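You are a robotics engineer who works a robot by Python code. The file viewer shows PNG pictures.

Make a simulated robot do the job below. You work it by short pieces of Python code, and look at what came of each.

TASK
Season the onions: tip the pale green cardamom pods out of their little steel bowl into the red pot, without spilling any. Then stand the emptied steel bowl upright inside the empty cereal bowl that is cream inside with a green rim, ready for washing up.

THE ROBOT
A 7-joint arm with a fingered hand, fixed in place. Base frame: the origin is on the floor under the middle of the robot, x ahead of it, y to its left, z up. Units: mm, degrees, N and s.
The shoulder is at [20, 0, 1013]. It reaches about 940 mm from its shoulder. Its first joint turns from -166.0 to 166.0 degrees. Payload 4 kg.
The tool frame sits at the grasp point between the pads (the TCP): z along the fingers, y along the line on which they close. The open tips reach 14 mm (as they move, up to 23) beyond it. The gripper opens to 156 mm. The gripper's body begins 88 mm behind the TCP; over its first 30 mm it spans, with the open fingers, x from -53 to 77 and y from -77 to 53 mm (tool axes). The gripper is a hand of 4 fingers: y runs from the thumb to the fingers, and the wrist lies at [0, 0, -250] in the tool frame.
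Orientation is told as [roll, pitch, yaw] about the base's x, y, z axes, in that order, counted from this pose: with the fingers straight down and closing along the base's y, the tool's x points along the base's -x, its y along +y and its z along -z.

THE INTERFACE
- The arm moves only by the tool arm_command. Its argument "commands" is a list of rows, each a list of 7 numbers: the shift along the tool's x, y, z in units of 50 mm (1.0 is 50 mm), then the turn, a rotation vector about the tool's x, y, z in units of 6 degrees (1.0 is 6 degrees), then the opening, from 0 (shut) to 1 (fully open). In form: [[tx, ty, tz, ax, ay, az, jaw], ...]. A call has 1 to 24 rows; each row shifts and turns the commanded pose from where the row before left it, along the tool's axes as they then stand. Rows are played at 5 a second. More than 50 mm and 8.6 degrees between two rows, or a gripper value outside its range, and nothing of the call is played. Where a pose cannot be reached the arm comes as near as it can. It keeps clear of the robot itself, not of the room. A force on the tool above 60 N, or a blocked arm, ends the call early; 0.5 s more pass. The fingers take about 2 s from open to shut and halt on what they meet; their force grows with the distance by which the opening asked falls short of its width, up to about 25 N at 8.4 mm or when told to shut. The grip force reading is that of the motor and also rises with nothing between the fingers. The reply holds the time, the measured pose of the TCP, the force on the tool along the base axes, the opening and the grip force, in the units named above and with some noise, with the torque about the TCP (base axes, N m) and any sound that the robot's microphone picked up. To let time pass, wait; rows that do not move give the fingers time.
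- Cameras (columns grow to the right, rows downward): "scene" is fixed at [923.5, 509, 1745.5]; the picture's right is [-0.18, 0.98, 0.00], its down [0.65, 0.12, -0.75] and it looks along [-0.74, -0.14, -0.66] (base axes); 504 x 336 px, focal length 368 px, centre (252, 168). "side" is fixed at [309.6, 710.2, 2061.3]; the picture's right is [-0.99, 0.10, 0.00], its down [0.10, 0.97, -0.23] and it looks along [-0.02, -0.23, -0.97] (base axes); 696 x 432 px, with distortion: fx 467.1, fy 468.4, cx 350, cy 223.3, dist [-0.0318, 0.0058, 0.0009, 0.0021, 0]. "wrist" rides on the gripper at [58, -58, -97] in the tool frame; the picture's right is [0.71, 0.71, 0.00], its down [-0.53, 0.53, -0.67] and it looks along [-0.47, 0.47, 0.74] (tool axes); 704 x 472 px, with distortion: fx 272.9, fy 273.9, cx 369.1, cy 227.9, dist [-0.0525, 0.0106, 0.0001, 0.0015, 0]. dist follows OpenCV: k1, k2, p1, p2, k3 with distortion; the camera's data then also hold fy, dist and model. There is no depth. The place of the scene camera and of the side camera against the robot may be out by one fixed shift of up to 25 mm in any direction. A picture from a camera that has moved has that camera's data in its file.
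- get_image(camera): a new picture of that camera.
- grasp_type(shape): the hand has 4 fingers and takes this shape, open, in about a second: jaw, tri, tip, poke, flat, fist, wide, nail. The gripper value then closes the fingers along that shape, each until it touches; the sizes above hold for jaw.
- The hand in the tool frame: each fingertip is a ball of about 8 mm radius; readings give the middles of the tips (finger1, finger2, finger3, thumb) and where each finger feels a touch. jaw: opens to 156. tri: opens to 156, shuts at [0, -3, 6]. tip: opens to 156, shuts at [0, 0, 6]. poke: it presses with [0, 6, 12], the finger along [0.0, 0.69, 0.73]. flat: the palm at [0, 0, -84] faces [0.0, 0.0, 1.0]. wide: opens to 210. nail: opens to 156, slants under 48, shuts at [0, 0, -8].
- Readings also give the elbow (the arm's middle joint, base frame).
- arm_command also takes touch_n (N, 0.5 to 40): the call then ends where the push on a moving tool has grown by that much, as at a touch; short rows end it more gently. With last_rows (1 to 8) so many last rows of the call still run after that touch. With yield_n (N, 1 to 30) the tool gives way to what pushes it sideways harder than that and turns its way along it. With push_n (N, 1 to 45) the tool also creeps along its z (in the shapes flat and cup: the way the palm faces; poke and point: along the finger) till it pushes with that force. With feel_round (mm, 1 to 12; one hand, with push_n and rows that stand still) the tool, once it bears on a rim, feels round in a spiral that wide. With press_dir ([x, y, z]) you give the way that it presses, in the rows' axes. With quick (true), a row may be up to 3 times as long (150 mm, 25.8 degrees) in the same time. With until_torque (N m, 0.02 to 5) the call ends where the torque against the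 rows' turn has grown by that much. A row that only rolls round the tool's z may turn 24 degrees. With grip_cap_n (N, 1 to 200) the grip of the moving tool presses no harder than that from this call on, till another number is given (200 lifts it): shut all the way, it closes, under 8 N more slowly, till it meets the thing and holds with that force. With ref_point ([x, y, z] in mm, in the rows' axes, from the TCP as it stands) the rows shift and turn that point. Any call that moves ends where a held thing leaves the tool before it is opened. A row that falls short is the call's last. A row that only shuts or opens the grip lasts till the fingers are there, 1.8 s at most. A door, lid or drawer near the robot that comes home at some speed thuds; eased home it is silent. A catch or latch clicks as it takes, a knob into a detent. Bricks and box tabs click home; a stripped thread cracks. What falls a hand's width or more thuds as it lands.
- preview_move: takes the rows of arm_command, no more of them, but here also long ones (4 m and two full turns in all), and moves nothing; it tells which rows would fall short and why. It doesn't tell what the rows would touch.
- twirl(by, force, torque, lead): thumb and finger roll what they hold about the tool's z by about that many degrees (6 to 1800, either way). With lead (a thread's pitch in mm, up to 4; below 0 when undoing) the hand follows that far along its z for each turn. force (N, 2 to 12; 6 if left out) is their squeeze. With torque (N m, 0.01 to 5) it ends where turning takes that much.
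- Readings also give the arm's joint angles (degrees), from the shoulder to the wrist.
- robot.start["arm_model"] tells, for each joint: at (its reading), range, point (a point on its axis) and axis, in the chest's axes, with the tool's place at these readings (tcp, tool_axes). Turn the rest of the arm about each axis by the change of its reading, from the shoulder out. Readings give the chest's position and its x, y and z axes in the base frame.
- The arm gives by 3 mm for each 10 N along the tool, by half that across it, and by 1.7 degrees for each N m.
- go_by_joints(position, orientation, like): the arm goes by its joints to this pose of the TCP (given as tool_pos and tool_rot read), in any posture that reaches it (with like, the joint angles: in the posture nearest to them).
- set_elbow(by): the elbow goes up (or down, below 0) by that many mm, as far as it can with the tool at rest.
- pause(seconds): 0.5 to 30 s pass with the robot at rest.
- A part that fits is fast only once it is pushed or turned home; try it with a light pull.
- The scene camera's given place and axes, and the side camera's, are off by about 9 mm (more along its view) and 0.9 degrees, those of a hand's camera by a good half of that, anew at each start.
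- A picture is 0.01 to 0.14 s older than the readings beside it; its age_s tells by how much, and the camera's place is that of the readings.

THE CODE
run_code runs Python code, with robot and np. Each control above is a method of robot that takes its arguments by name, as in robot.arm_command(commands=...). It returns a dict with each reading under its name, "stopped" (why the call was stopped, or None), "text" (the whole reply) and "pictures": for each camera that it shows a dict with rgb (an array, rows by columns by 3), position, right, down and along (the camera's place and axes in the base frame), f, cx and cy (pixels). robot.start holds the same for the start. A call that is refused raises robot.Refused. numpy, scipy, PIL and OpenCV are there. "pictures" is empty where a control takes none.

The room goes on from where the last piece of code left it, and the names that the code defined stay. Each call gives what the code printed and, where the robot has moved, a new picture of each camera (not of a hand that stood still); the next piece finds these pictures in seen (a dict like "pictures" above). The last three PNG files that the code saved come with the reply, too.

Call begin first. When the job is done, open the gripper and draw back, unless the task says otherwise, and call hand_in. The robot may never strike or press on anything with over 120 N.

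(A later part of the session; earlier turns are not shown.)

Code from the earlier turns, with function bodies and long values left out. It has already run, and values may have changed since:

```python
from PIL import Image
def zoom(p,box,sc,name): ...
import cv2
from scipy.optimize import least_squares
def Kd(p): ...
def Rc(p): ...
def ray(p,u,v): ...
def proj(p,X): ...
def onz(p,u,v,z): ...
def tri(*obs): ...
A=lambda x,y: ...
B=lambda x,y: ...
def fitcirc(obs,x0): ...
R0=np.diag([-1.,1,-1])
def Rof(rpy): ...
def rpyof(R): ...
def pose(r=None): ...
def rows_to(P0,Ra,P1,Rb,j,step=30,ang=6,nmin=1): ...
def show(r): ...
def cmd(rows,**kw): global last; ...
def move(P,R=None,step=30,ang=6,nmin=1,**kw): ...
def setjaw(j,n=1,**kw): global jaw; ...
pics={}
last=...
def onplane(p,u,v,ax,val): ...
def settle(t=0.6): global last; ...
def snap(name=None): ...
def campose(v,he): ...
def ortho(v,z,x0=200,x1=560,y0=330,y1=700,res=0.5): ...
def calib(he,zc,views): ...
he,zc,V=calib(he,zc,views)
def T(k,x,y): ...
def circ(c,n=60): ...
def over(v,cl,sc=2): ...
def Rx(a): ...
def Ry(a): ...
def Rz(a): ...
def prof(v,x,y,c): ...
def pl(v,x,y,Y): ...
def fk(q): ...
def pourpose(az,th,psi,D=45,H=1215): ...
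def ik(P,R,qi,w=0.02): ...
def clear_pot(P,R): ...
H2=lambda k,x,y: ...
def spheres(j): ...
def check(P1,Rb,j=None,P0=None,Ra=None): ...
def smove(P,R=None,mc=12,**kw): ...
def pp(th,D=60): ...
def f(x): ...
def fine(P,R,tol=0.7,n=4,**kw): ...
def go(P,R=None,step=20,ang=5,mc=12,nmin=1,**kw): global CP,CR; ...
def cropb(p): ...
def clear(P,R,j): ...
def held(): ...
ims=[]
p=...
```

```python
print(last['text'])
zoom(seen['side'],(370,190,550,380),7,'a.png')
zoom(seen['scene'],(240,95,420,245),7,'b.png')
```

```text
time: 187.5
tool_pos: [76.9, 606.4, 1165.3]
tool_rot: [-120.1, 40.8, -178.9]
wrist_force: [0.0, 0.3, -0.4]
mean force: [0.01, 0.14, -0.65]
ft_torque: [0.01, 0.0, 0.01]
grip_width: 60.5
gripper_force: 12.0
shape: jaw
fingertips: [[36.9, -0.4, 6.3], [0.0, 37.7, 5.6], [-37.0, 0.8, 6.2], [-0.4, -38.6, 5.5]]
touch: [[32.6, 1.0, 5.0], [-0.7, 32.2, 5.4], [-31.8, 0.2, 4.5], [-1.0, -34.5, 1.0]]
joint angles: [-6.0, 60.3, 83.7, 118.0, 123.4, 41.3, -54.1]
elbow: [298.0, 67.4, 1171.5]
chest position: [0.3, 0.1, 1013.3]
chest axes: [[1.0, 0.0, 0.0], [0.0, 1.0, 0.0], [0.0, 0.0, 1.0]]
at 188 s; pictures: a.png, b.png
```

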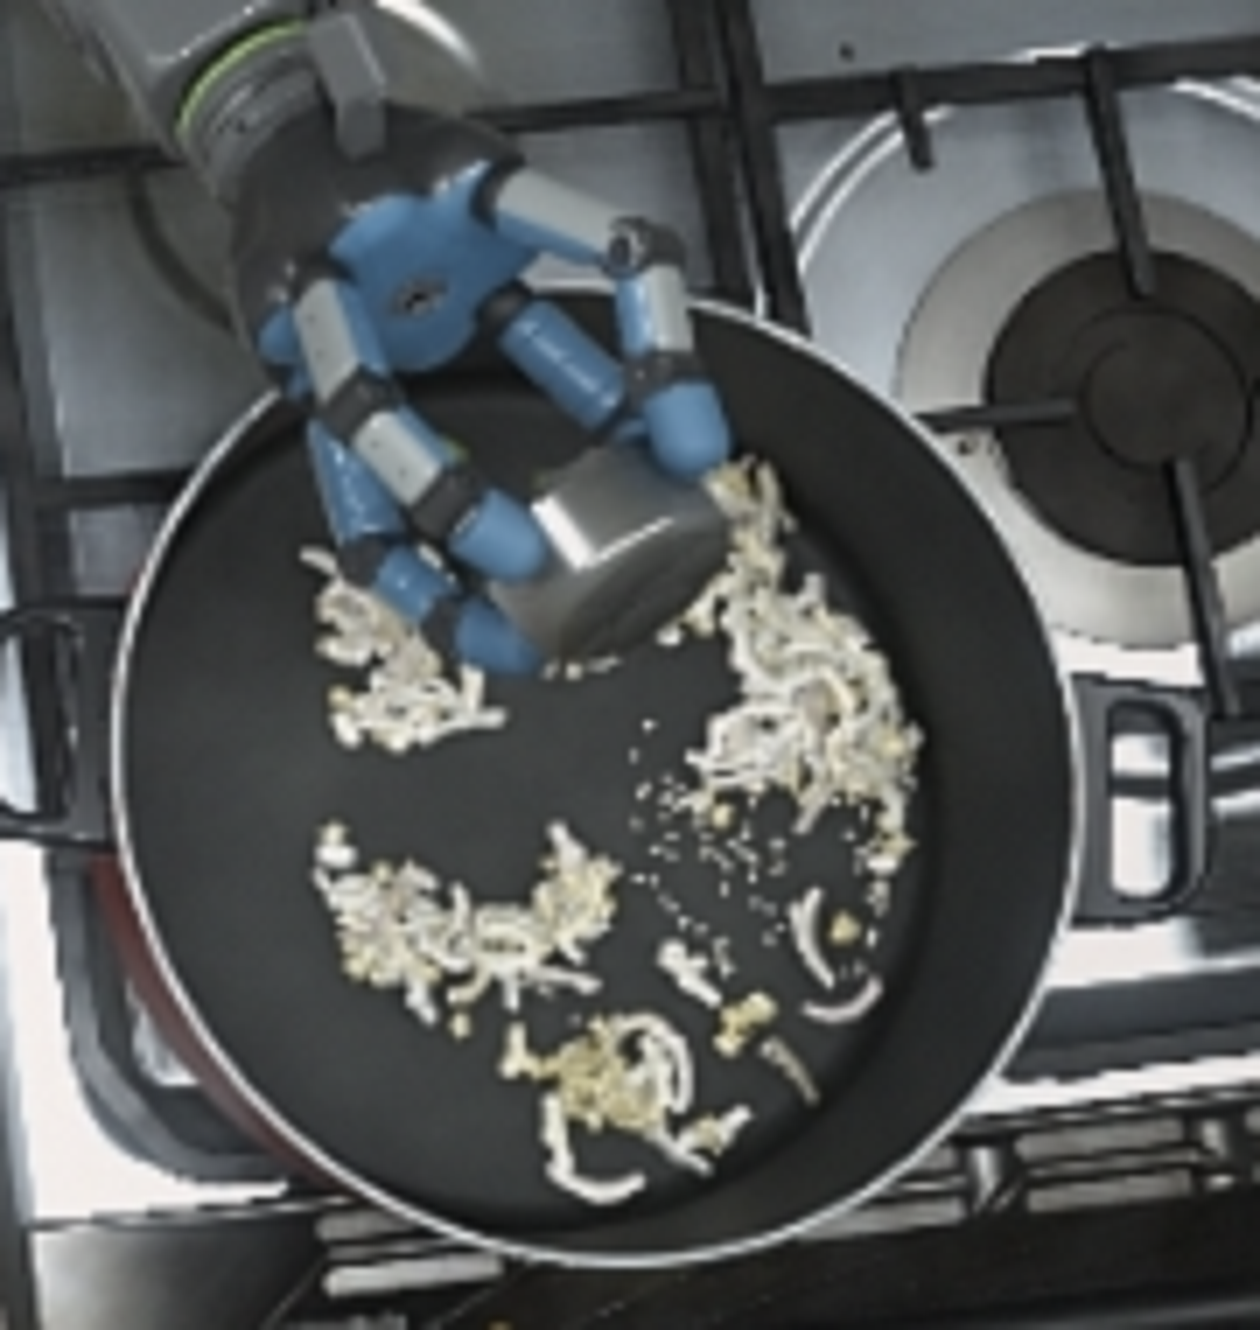

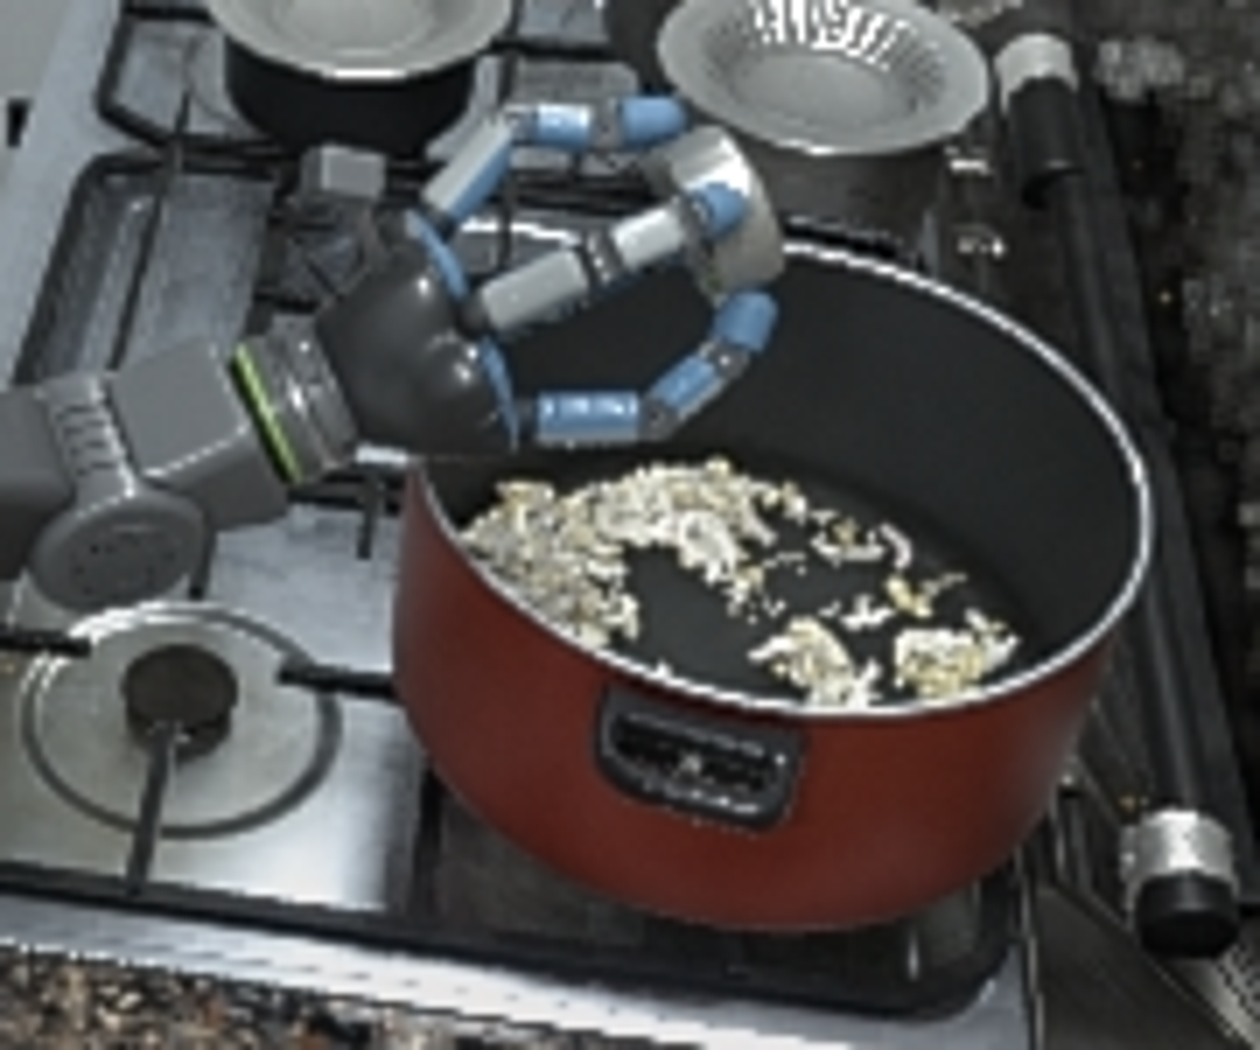

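```python
def held():
    assert not last['stopped'] and 57<last['grip_width']<66,last['text']
ims=[]
for t in (117,121,125):
    go(*pp(t,48),step=3,ang=0.7);held();settle(1.0);p=snap();ims.append(cv2.resize(p['rgb'][110:472,230:510],None,fx=2,fy=2,interpolation=cv2.INTER_CUBIC))
Image.fromarray(np.hstack(ims)).save('a.png')
```

```text
clear {'pot': 24, 'handle': 81, 'cream': 188, 'top': 120}
{'time': 189.5, 'stopped': None, 'tool_pos': [78.5, 606.8, 1179.5], 'tool_rot': [-125.8, 38.8, 177.3], 'wrist_force': [1.1, -0.1, -0.6], 'ft_torque': [0.04, 0.01, -0.05], 'grip_width': 60.5, 'gripper_force': 11.4, 'joint angles': [-7.2, 66.5, 85.7, 116.6, 121.1, 41.9, -57.5], 'elbow': [312.3, 75.6, 1142.7]}
32 [  78.6  606.9 1179.4] [-125.8   38.8  177.3] [ 125.9  493.4 1208.3]
clear {'pot': 24, 'handle': 90, 'cream': 188, 'top': 117}
{'time': 192.6, 'stopped': None, 'tool_pos': [78.4, 606.2, 1191.6], 'tool_rot': [-130.5, 37.5, 174.5], 'wrist_force': [-0.4, -0.2, -0.9], 'ft_torque': [0.0, 0.01, -0.01], 'grip_width': 60.5, 'gripper_force': 11.9, 'joint angles': [-8.5, 71.8, 87.9, 115.3, 118.9, 41.7, -60.5], 'elbow': [324.3, 82.9, 1113.2]}
33 [  78.3  606.3 1191.4] [-130.5   37.5  174.5] [ 126.2  490.4 1213.9]
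clear {'pot': 24, 'handle': 99, 'cream': 190, 'top': 117}
{'time': 195.8, 'stopped': None, 'tool_pos': [77.7, 606.4, 1211.0], 'tool_rot': [-134.9, 35.5, 171.9], 'wrist_force': [0.0, 0.8, -0.2], 'ft_torque': [0.04, 0.02, 0.0], 'grip_width': 60.5, 'gripper_force': 12.2, 'joint angles': [-10.2, 76.8, 90.9, 113.7, 116.8, 41.0, -62.8], 'elbow': [324.2, 91.5, 1087.7]}
34 [  77.6  606.4 1211. ] [-134.9   35.5  171.9] [ 125.   489.4 1222.7]
at 197 s; pictures: scene, wrist, side, a.png
```

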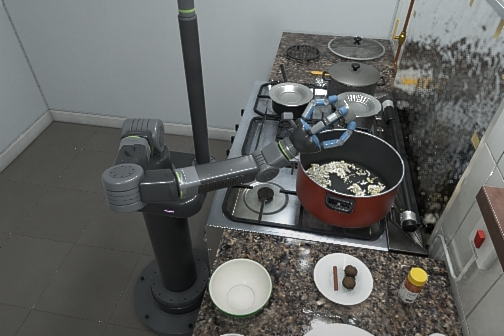

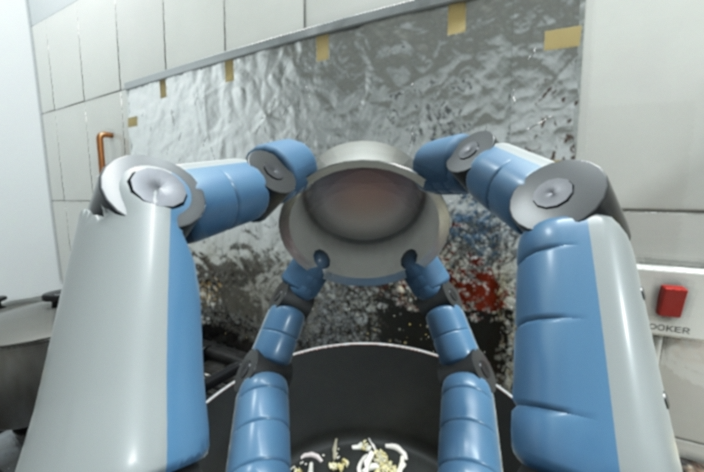

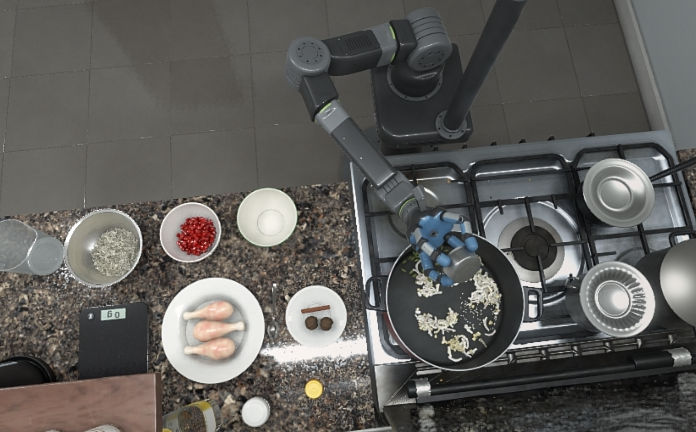

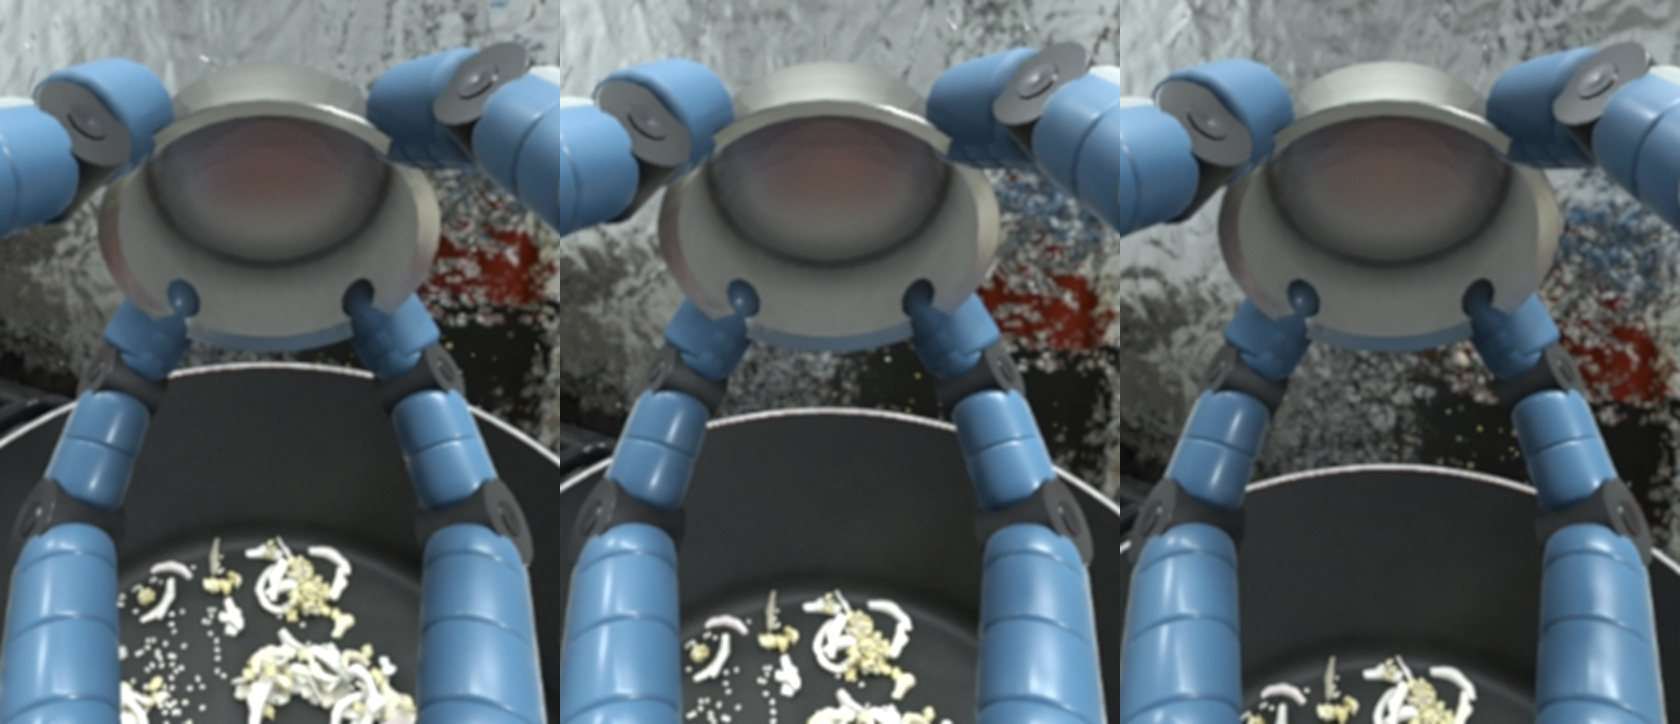

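```python
zoom(seen['side'],(370,190,550,380),6,'a.png')
for t in (115,103,90,70,50,35):
    P,R=pp(t,48);go(P+[0,0,8],R,step=12,ang=3);held()
    if t in (70,50): pics[t]=snap()
go(*pp(28,100),step=12,ang=3);held()
p=snap()
Image.fromarray(cv2.resize(pics[70]['rgb'][150:472,180:560],None,fx=4,fy=4,interpolation=cv2.INTER_CUBIC)).save('b.png')
Image.fromarray(cv2.resize(p['rgb'][0:300,180:560],None,fx=4,fy=4,interpolation=cv2.INTER_CUBIC)).save('c.png')
```

```text
clear {'pot': 24, 'handle': 93, 'cream': 192, 'top': 119}
{'time': 198.6, 'stopped': None, 'tool_pos': [78.1, 604.4, 1181.7], 'tool_rot': [-123.8, 39.9, 178.6], 'wrist_force': [0.0, -0.2, -1.2], 'ft_torque': [0.0, 0.02, 0.03], 'grip_width': 60.5, 'gripper_force': 11.9, 'joint angles': [-5.9, 71.8, 90.3, 117.1, 122.2, 34.6, -62.6], 'elbow': [324.2, 69.4, 1114.0]}
clear {'pot': 30, 'handle': 77, 'cream': 192, 'top': 131}
{'time': 199.8, 'stopped': None, 'tool_pos': [78.1, 607.3, 1154.6], 'tool_rot': [-108.3, 43.6, -170.9], 'wrist_force': [0.5, -0.8, 0.3], 'ft_torque': [0.01, -0.04, 0.01], 'grip_width': 60.5, 'gripper_force': 12.1, 'joint angles': [-2.2, 65.0, 91.1, 118.6, 128.8, 24.9, -61.4], 'elbow': [313.7, 50.5, 1153.8]}
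clear {'pot': 30, 'handle': 73, 'cream': 200, 'top': 154}
{'time': 201.3, 'stopped': None, 'tool_pos': [77.3, 605.2, 1133.7], 'tool_rot': [-90.2, 45.2, -158.2], 'wrist_force': [0.8, 0.6, -0.8], 'ft_torque': [-0.04, 0.0, 0.01], 'grip_width': 60.5, 'gripper_force': 11.6, 'joint angles': [0.8, 57.0, 93.3, 117.9, 133.0, 12.7, -56.8], 'elbow': [289.3, 32.7, 1197.0]}
clear {'pot': 37, 'handle': 73, 'cream': 222, 'top': 191}
{'time': 203.2, 'stopped': None, 'tool_pos': [78.7, 605.4, 1124.1], 'tool_rot': [-63.1, 41.8, -139.2], 'wrist_force': [-1.1, 0.5, -1.3], 'ft_torque': [0.0, 0.01, 0.0], 'grip_width': 60.5, 'gripper_force': 12.2, 'joint angles': [0.4, 49.3, 98.0, 110.0, 140.0, -12.8, -54.8], 'elbow': [266.3, 33.4, 1232.4]}
35 [  78.6  605.5 1124.2] [ -63.1   41.8 -139.2] [ 101.6  548.2 1233.5]
clear {'pot': 41, 'handle': 79, 'cream': 278, 'top': 196}
{'time': 205.7, 'stopped': None, 'tool_pos': [79.3, 607.0, 1124.7], 'tool_rot': [-40.6, 32.9, -125.3], 'wrist_force': [1.0, -0.4, -0.4], 'ft_torque': [0.02, -0.01, 0.01], 'grip_width': 60.5, 'gripper_force': 12.1, 'joint angles': [-9.9, 45.3, 97.1, 94.4, 140.0, -41.9, -51.2], 'elbow': [240.1, 76.1, 1245.5]}
36 [  79.3  607.  1124.5] [ -40.6   32.9 -125.3] [  87.3  587.  1250.7]
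clear {'pot': 61, 'handle': 89, 'cream': 306, 'top': 206}
{'time': 208.1, 'stopped': None, 'tool_pos': [76.4, 605.7, 1129.5], 'tool_rot': [-26.3, 24.0, -118.6], 'wrist_force': [0.2, -0.2, -1.1], 'ft_torque': [0.01, 0.03, -0.02], 'grip_width': 60.2, 'gripper_force': 12.1, 'joint angles': [-24.1, 42.2, 89.6, 78.3, 141.2, -63.5, -51.9], 'elbow': [207.0, 124.0, 1253.6]}
clear {'pot': 49, 'handle': 100, 'cream': 291, 'top': 209}
{'time': 209.7, 'stopped': None, 'tool_pos': [98.2, 558.8, 1120.0], 'tool_rot': [-20.8, 19.6, -116.5], 'wrist_force': [-0.5, -0.3, -0.4], 'ft_torque': [0.02, 0.0, -0.04], 'grip_width': 60.2, 'gripper_force': 11.9, 'joint angles': [-17.0, 40.1, 93.2, 82.6, 143.2, -69.7, -52.8], 'elbow': [210.0, 98.6, 1264.2]}
37 [  98.4  558.9 1119.9] [ -20.7   19.5 -116.6] [  87.   583.6 1245.3]
at 210 s; pictures: scene, wrist, side, a.png, b.png, c.png
```

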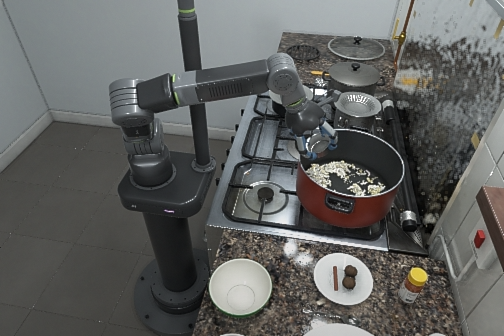

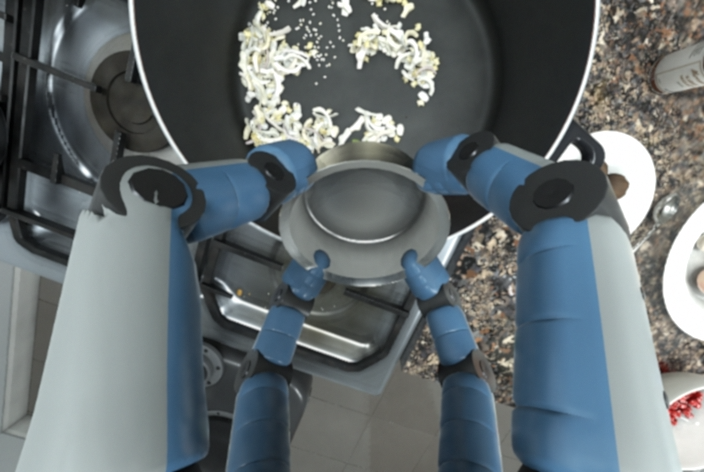

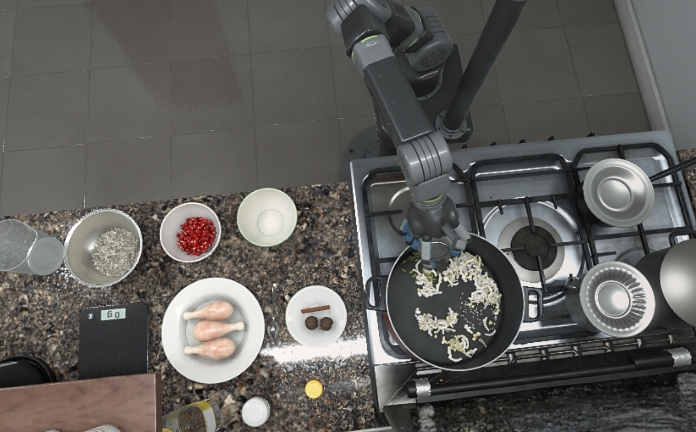

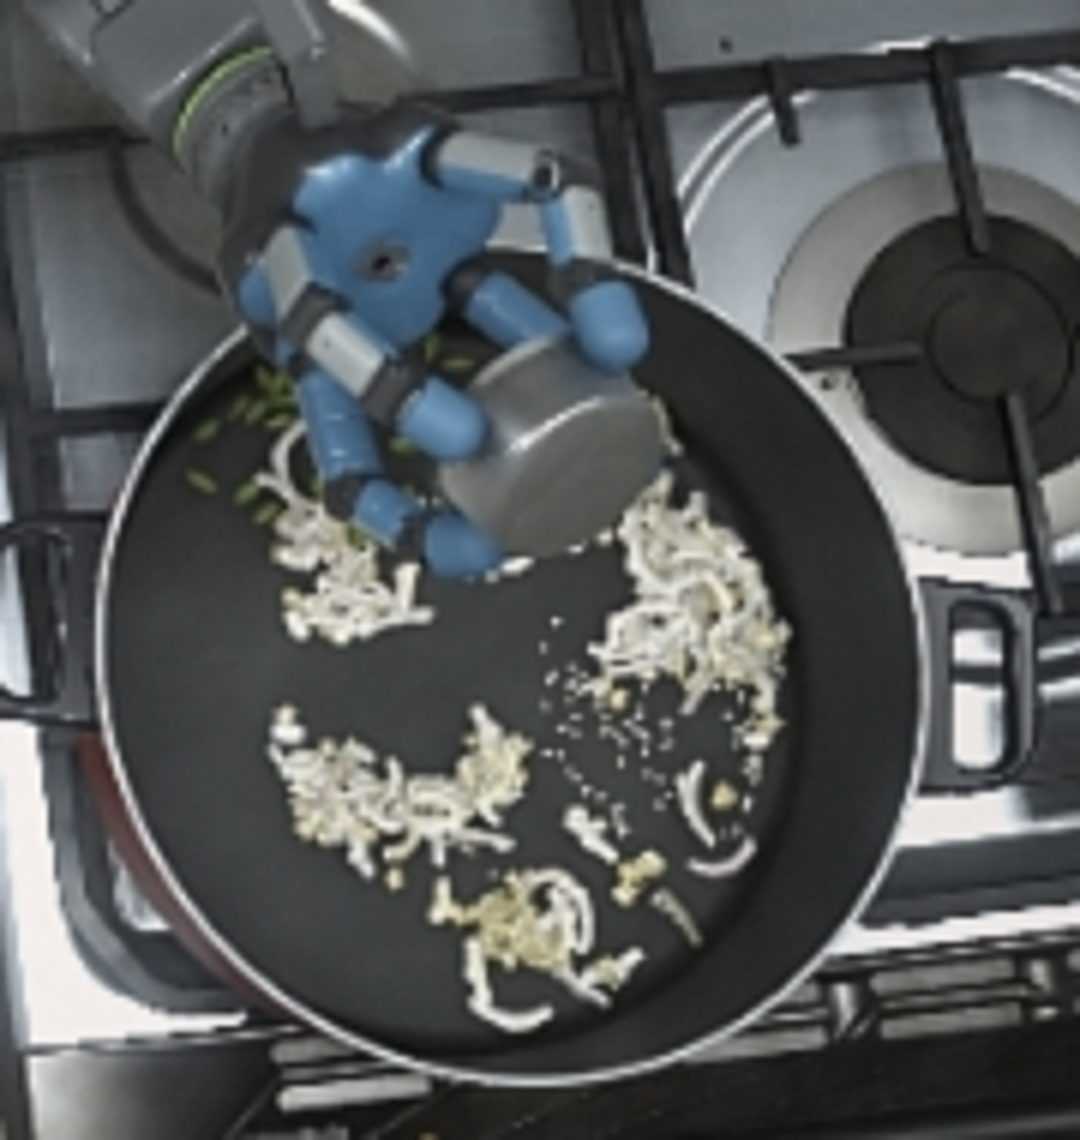

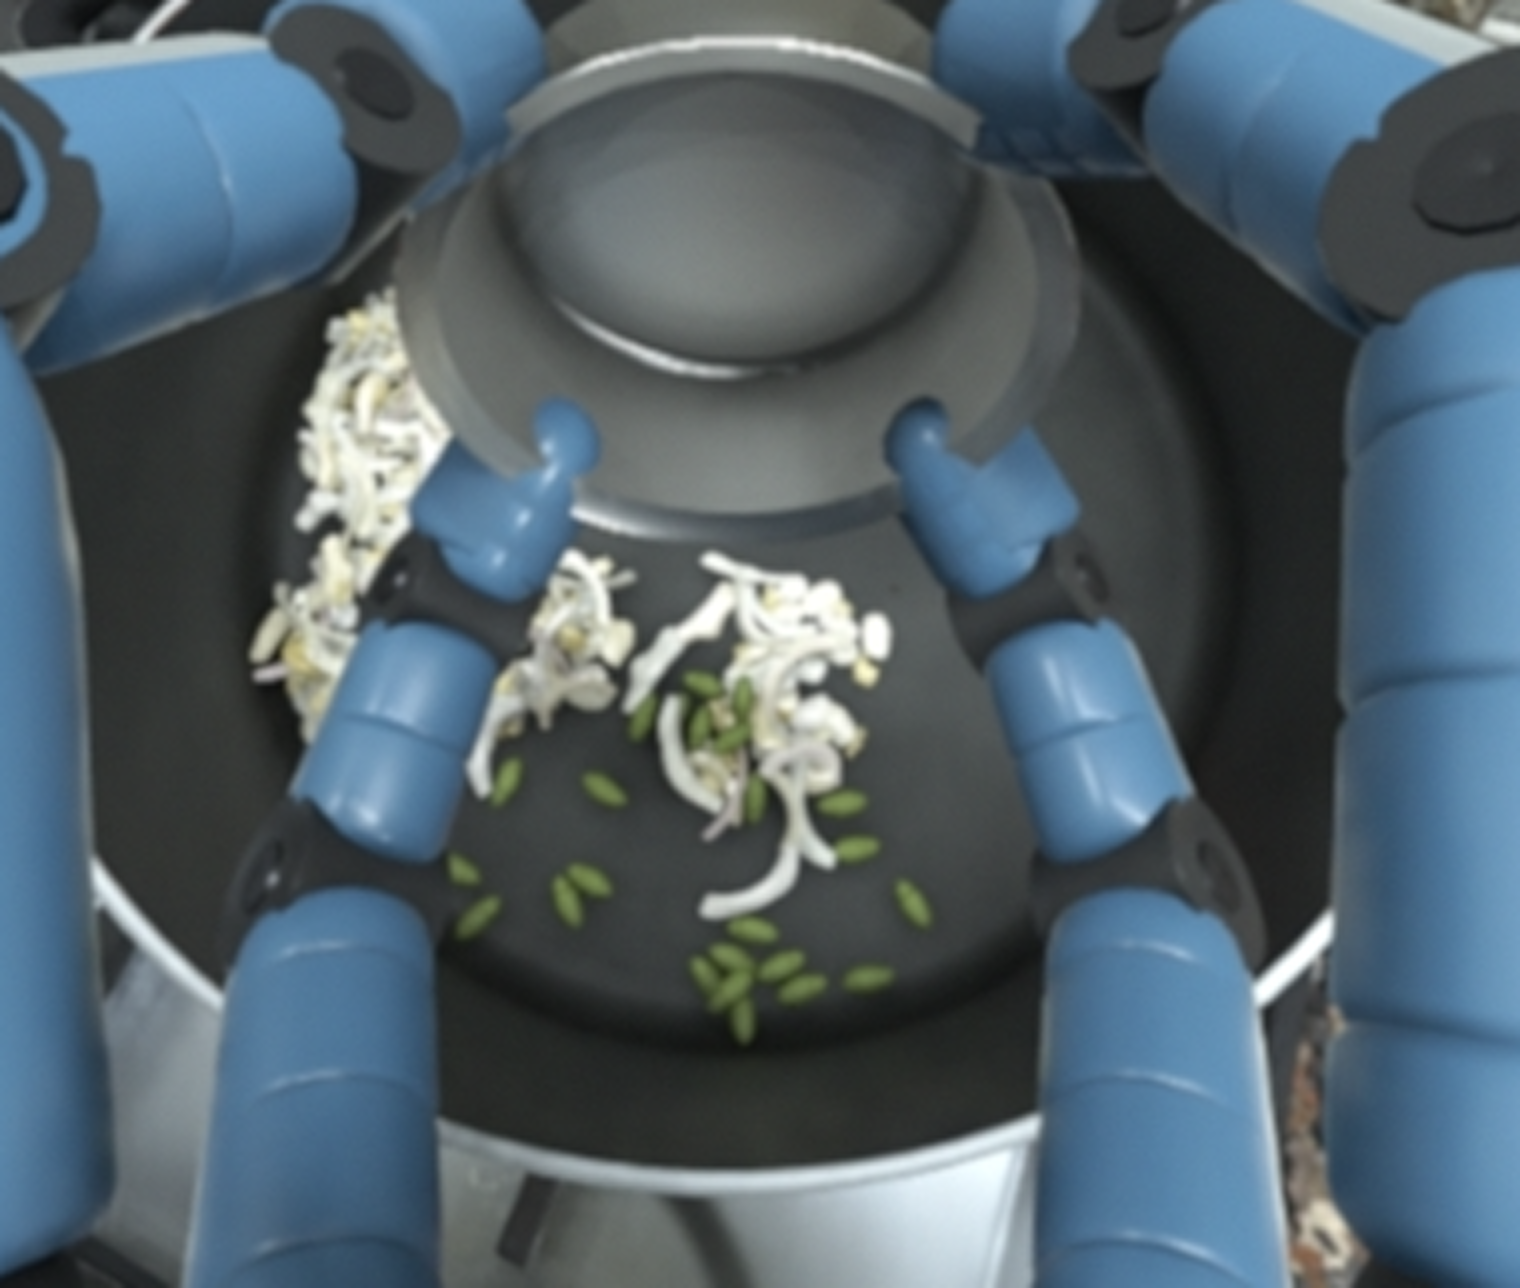

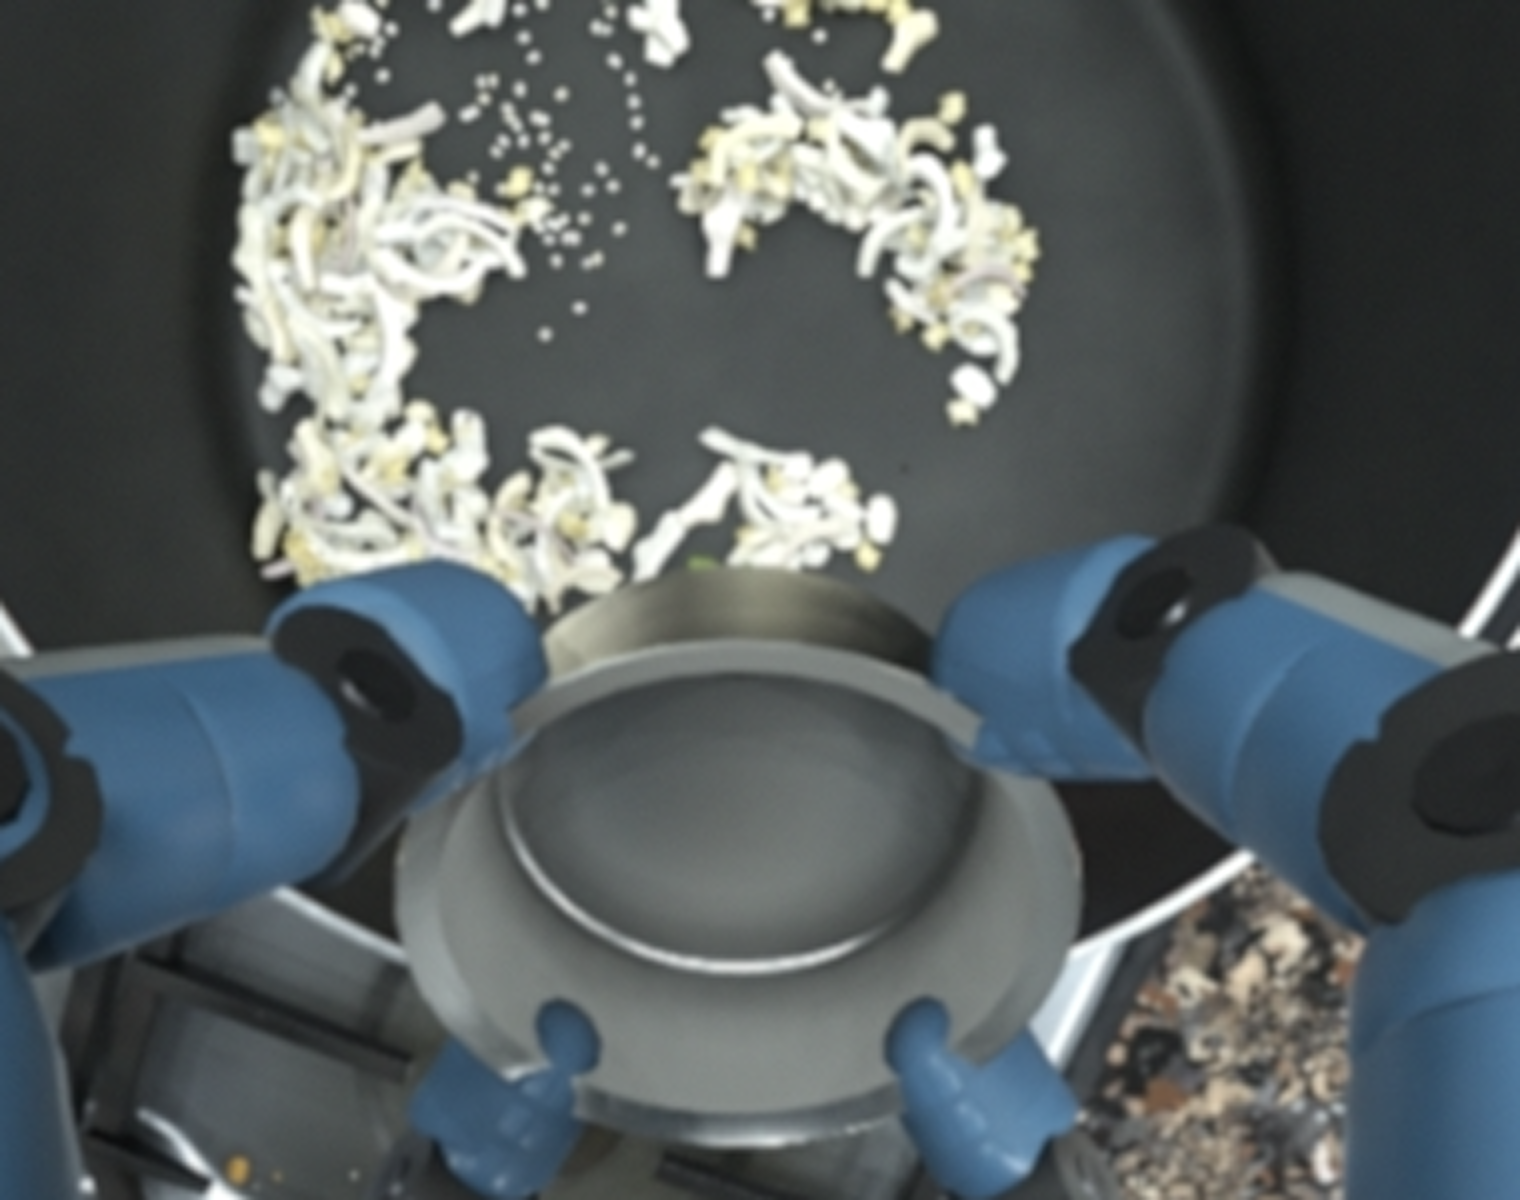

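```python
P,R=pp(70,45);go(P+np.array([-28,-11,15]),R,step=14,ang=4);held();p=snap()
Image.fromarray(cv2.resize(p['rgb'][230:472,220:520],None,fx=5,fy=5,interpolation=cv2.INTER_CUBIC)).save('a.png')
go(*pp(28,100),step=14,ang=4);held()
go([195,475,1122],pp(8)[1],step=16,ang=3);held()
go([330,410,1090],Rof([0,0,225]),step=18,ang=4);held()
go([420,400,1040],Rof([0,0,180]),step=14,ang=5);held()
pa=snap()
go([459,412,1010],Rof([0,0,180]),step=10);held()
pb=snap()
cmn=np.array([459,412.2,955.8,74.5]);cbn=np.array([459,412.2,900.1,34.3])
Image.fromarray(over(campose(pb,he),[cmn,cbn])).save('b.png')
zoom(robot.get_image(camera='side')['pictures']['side'],(340,150,560,390),5,'c.png')
```

```text
clear {'pot': 43, 'handle': 105, 'cream': 291, 'top': 203}
{'time': 213.0, 'stopped': None, 'tool_pos': [47.7, 598.7, 1129.2], 'tool_rot': [-62.9, 41.7, -139.4], 'wrist_force': [-0.1, -0.2, 0.2], 'ft_torque': [-0.02, 0.02, 0.01], 'grip_width': 60.2, 'gripper_force': 12.1, 'joint angles': [0.7, 46.8, 100.7, 112.8, 127.9, -11.9, -39.0], 'elbow': [254.1, 33.4, 1242.9]}
38 [  47.8  598.7 1129. ] [ -62.8   41.7 -139.3] [  71.9  540.4 1240.6]
clear {'pot': 43, 'handle': 105, 'cream': 291, 'top': 203}
{'time': 216.4, 'stopped': None, 'tool_pos': [98.6, 557.3, 1122.3], 'tool_rot': [-20.6, 19.5, -116.5], 'wrist_force': [0.3, 0.3, 0.2], 'ft_torque': [0.01, 0.03, 0.01], 'grip_width': 60.2, 'gripper_force': 12.2, 'joint angles': [-17.2, 42.7, 95.9, 82.4, 139.5, -71.7, -50.9], 'elbow': [217.9, 97.6, 1256.5]}
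clear {'pot': 45, 'handle': 105, 'cream': 213, 'top': 209}
{'time': 218.9, 'stopped': None, 'tool_pos': [196.9, 475.4, 1118.7], 'tool_rot': [-5.7, 5.7, -113.2], 'wrist_force': [-0.1, 0.5, -0.6], 'ft_torque': [0.03, -0.02, 0.01], 'grip_width': 60.2, 'gripper_force': 11.8, 'joint angles': [-15.6, 41.8, 91.6, 73.6, 139.1, -95.6, -61.2], 'elbow': [217.2, 95.1, 1258.1]}
clear {'pot': 71, 'handle': 118, 'cream': 121, 'top': 186}
{'time': 221.3, 'stopped': None, 'tool_pos': [329.2, 409.5, 1087.4], 'tool_rot': [0.2, 0.0, -135.0], 'wrist_force': [0.1, 0.2, -0.2], 'ft_torque': [-0.02, 0.02, -0.01], 'grip_width': 59.8, 'gripper_force': 12.0, 'joint angles': [-7.7, 43.1, 83.4, 70.1, 136.5, -100.0, -55.8], 'elbow': [239.2, 66.1, 1249.0]}
clear {'pot': 161, 'handle': 169, 'cream': 67, 'top': 136}
{'time': 223.7, 'stopped': None, 'tool_pos': [421.1, 398.3, 1037.1], 'tool_rot': [-0.1, -0.1, -180.0], 'wrist_force': [0.1, 0.5, 0.0], 'ft_torque': [-0.01, 0.02, -0.01], 'grip_width': 59.8, 'gripper_force': 11.5, 'joint angles': [-10.2, 46.9, 70.1, 62.4, 136.5, -95.5, -23.0], 'elbow': [255.6, 76.7, 1225.7]}
39 [ 421.3  398.4 1037.1] [  -0.1    0.  -180. ] [ 478.8  459.4 1134.9]
clear {'pot': 234, 'handle': 216, 'cream': 37, 'top': 106}
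{'time': 225.9, 'stopped': None, 'tool_pos': [459.8, 411.0, 1009.4], 'tool_rot': [-0.1, -0.1, -179.9], 'wrist_force': [0.1, 0.7, 0.2], 'ft_torque': [0.0, 0.02, 0.02], 'grip_width': 59.8, 'gripper_force': 11.5, 'joint angles': [-15.0, 53.0, 66.5, 53.6, 132.7, -95.7, -27.2], 'elbow': [269.9, 103.5, 1196.3]}
40 [ 460.   410.8 1009.4] [  -0.1    0.  -179.9] [ 518.1  469.2 1104.9]
at 227 s; pictures: scene, wrist, side, a.png, b.png, c.png
```

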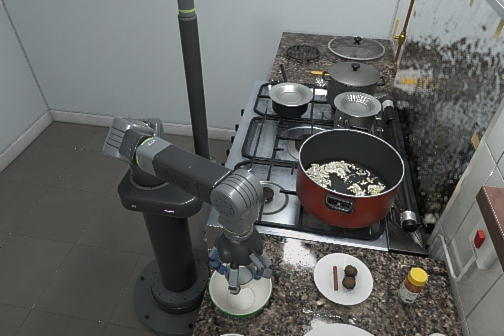

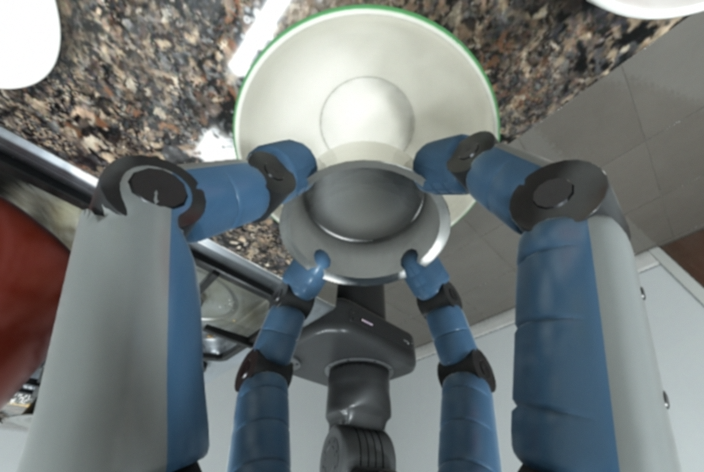

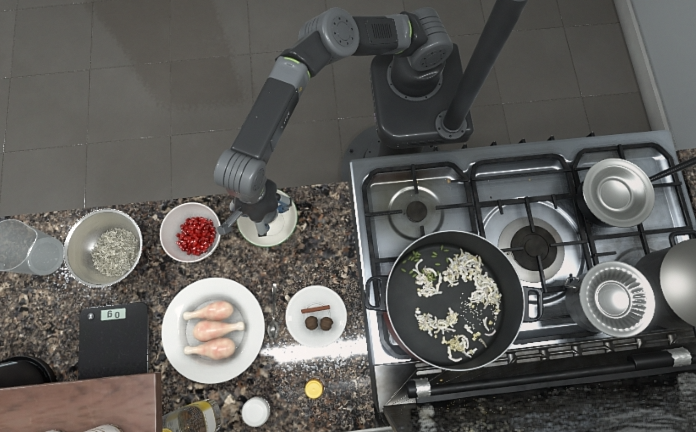

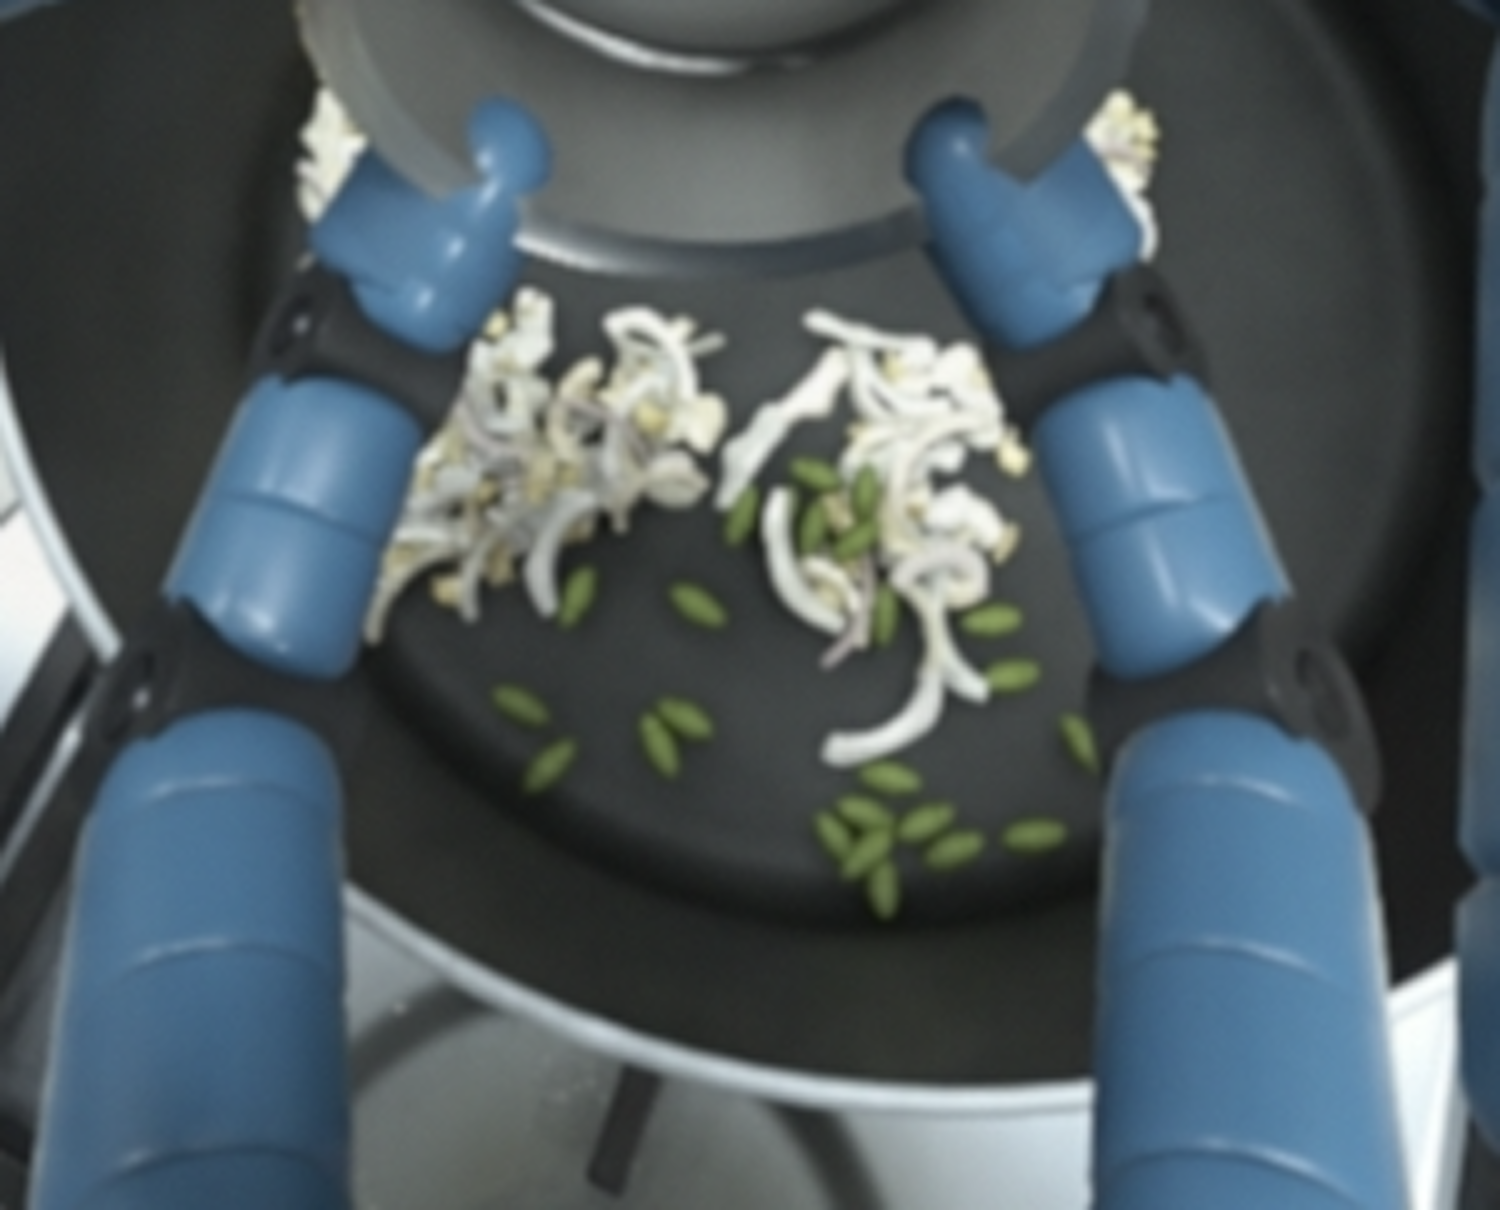

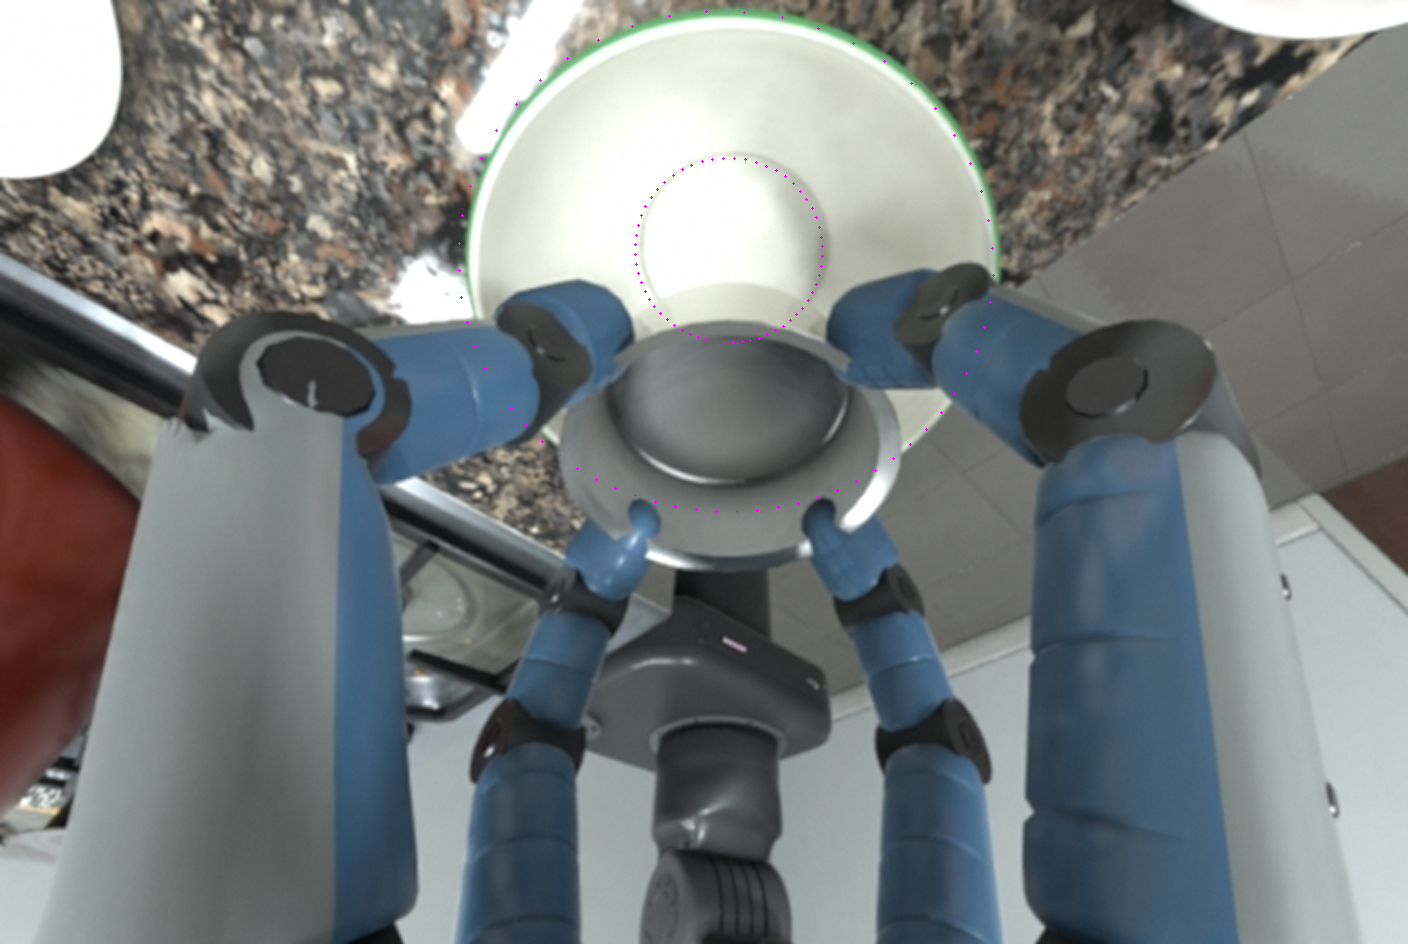

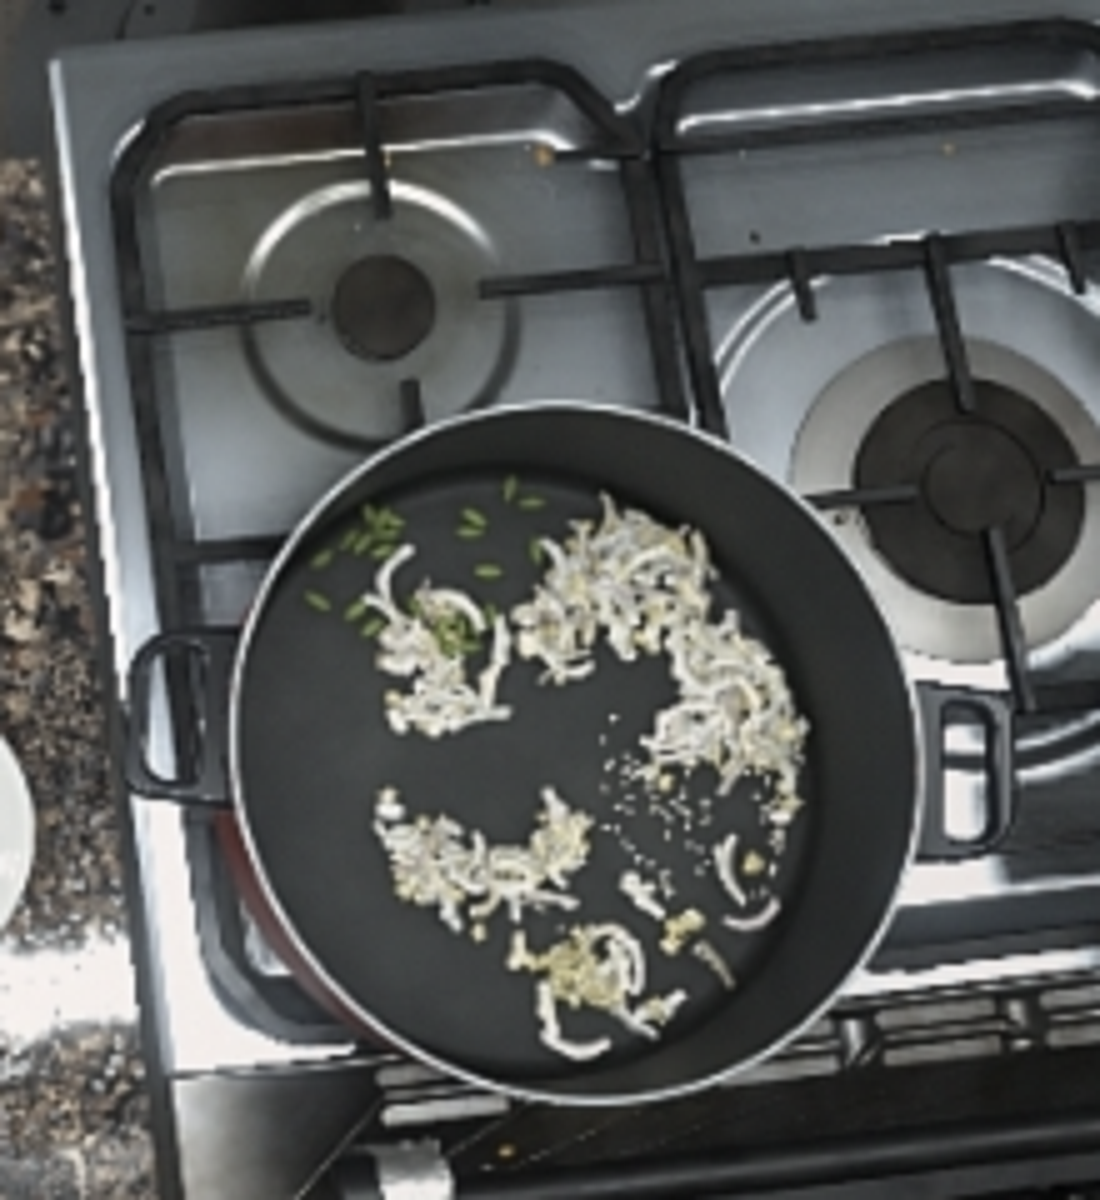

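```python
vb=campose(pb,he)
def fitxy(v,pts,z,sc=2):
    P=np.array([onz(v,x/sc-.5,y/sc-.5,z)[:2] for x,y in pts])
    o=least_squares(lambda x:np.linalg.norm(P-x[:2],axis=1)-x[2],[459,412,50]);return o.x,np.round(o.fun,1)
c1=fitxy(vb,[(466,245),(500,130),(600,43),(735,9),(870,50),(965,148),(1001,260),(903,452),(545,442)],955.8);print(c1)
c2=fitxy(vb,[(641,245),(668,180),(735,153),(800,180),(828,243),(815,290),(652,290)],900.1);print(c2)
print('held rim',fitxy(vb,[(559,450),(730,321),(901,450),(730,570),(580,505),(885,503),(660,335),(800,337)],pb['tp'][2]+2.5),pb['tp'])
vt=campose({**pb,'tp':np.zeros(3),'tr':np.zeros(3)},he)
print([np.round(R0.T@onplane(vt,x/2,y/2,1,0),1) for x,y in [(900,275),(990,275),(1050,310),(1120,335),(1215,355),(1255,450)]])
print([np.round(R0.T@onplane(vt,x/2,y/2,0,0),1) for x,y in [(570,282),(500,305),(420,322),(195,365),(160,425)]])
```

```text
(array([459.93, 411.48,  74.46]), array([-0.6,  0.3, -0.2,  0.3, -0.2, -0.5,  0.9, -0.6,  0.5]))
(array([461.7 , 412.31,  33.88]), array([-0.1, -0.1, -0. ,  0. ,  0.2, -0.3,  0.2]))
held rim (array([459.53, 410.07,  35.24]), array([ 0.7,  0. ,  0.5, -1.2,  0.4,  0.7, -0.5, -0.7])) [ 460.   410.8 1009.4]
[array([48.2,  0. , 17.8]), array([60.5,  0. , -1.7]), array([ 63.4,   0. , -18. ]), array([ 67.2,  -0. , -29.4]), array([ 71.9,  -0. , -39.3]), array([ 68.1,   0. , -51.2])]
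[array([  0. , -45.6,  17.5]), array([  0. , -53.5,  -3.9]), array([  0. , -60.6, -19. ]), array([  0. , -72.7, -43.4]), array([  0. , -70.6, -50.9])]
at 227 s; pictures: none, as the robot has not moved
```

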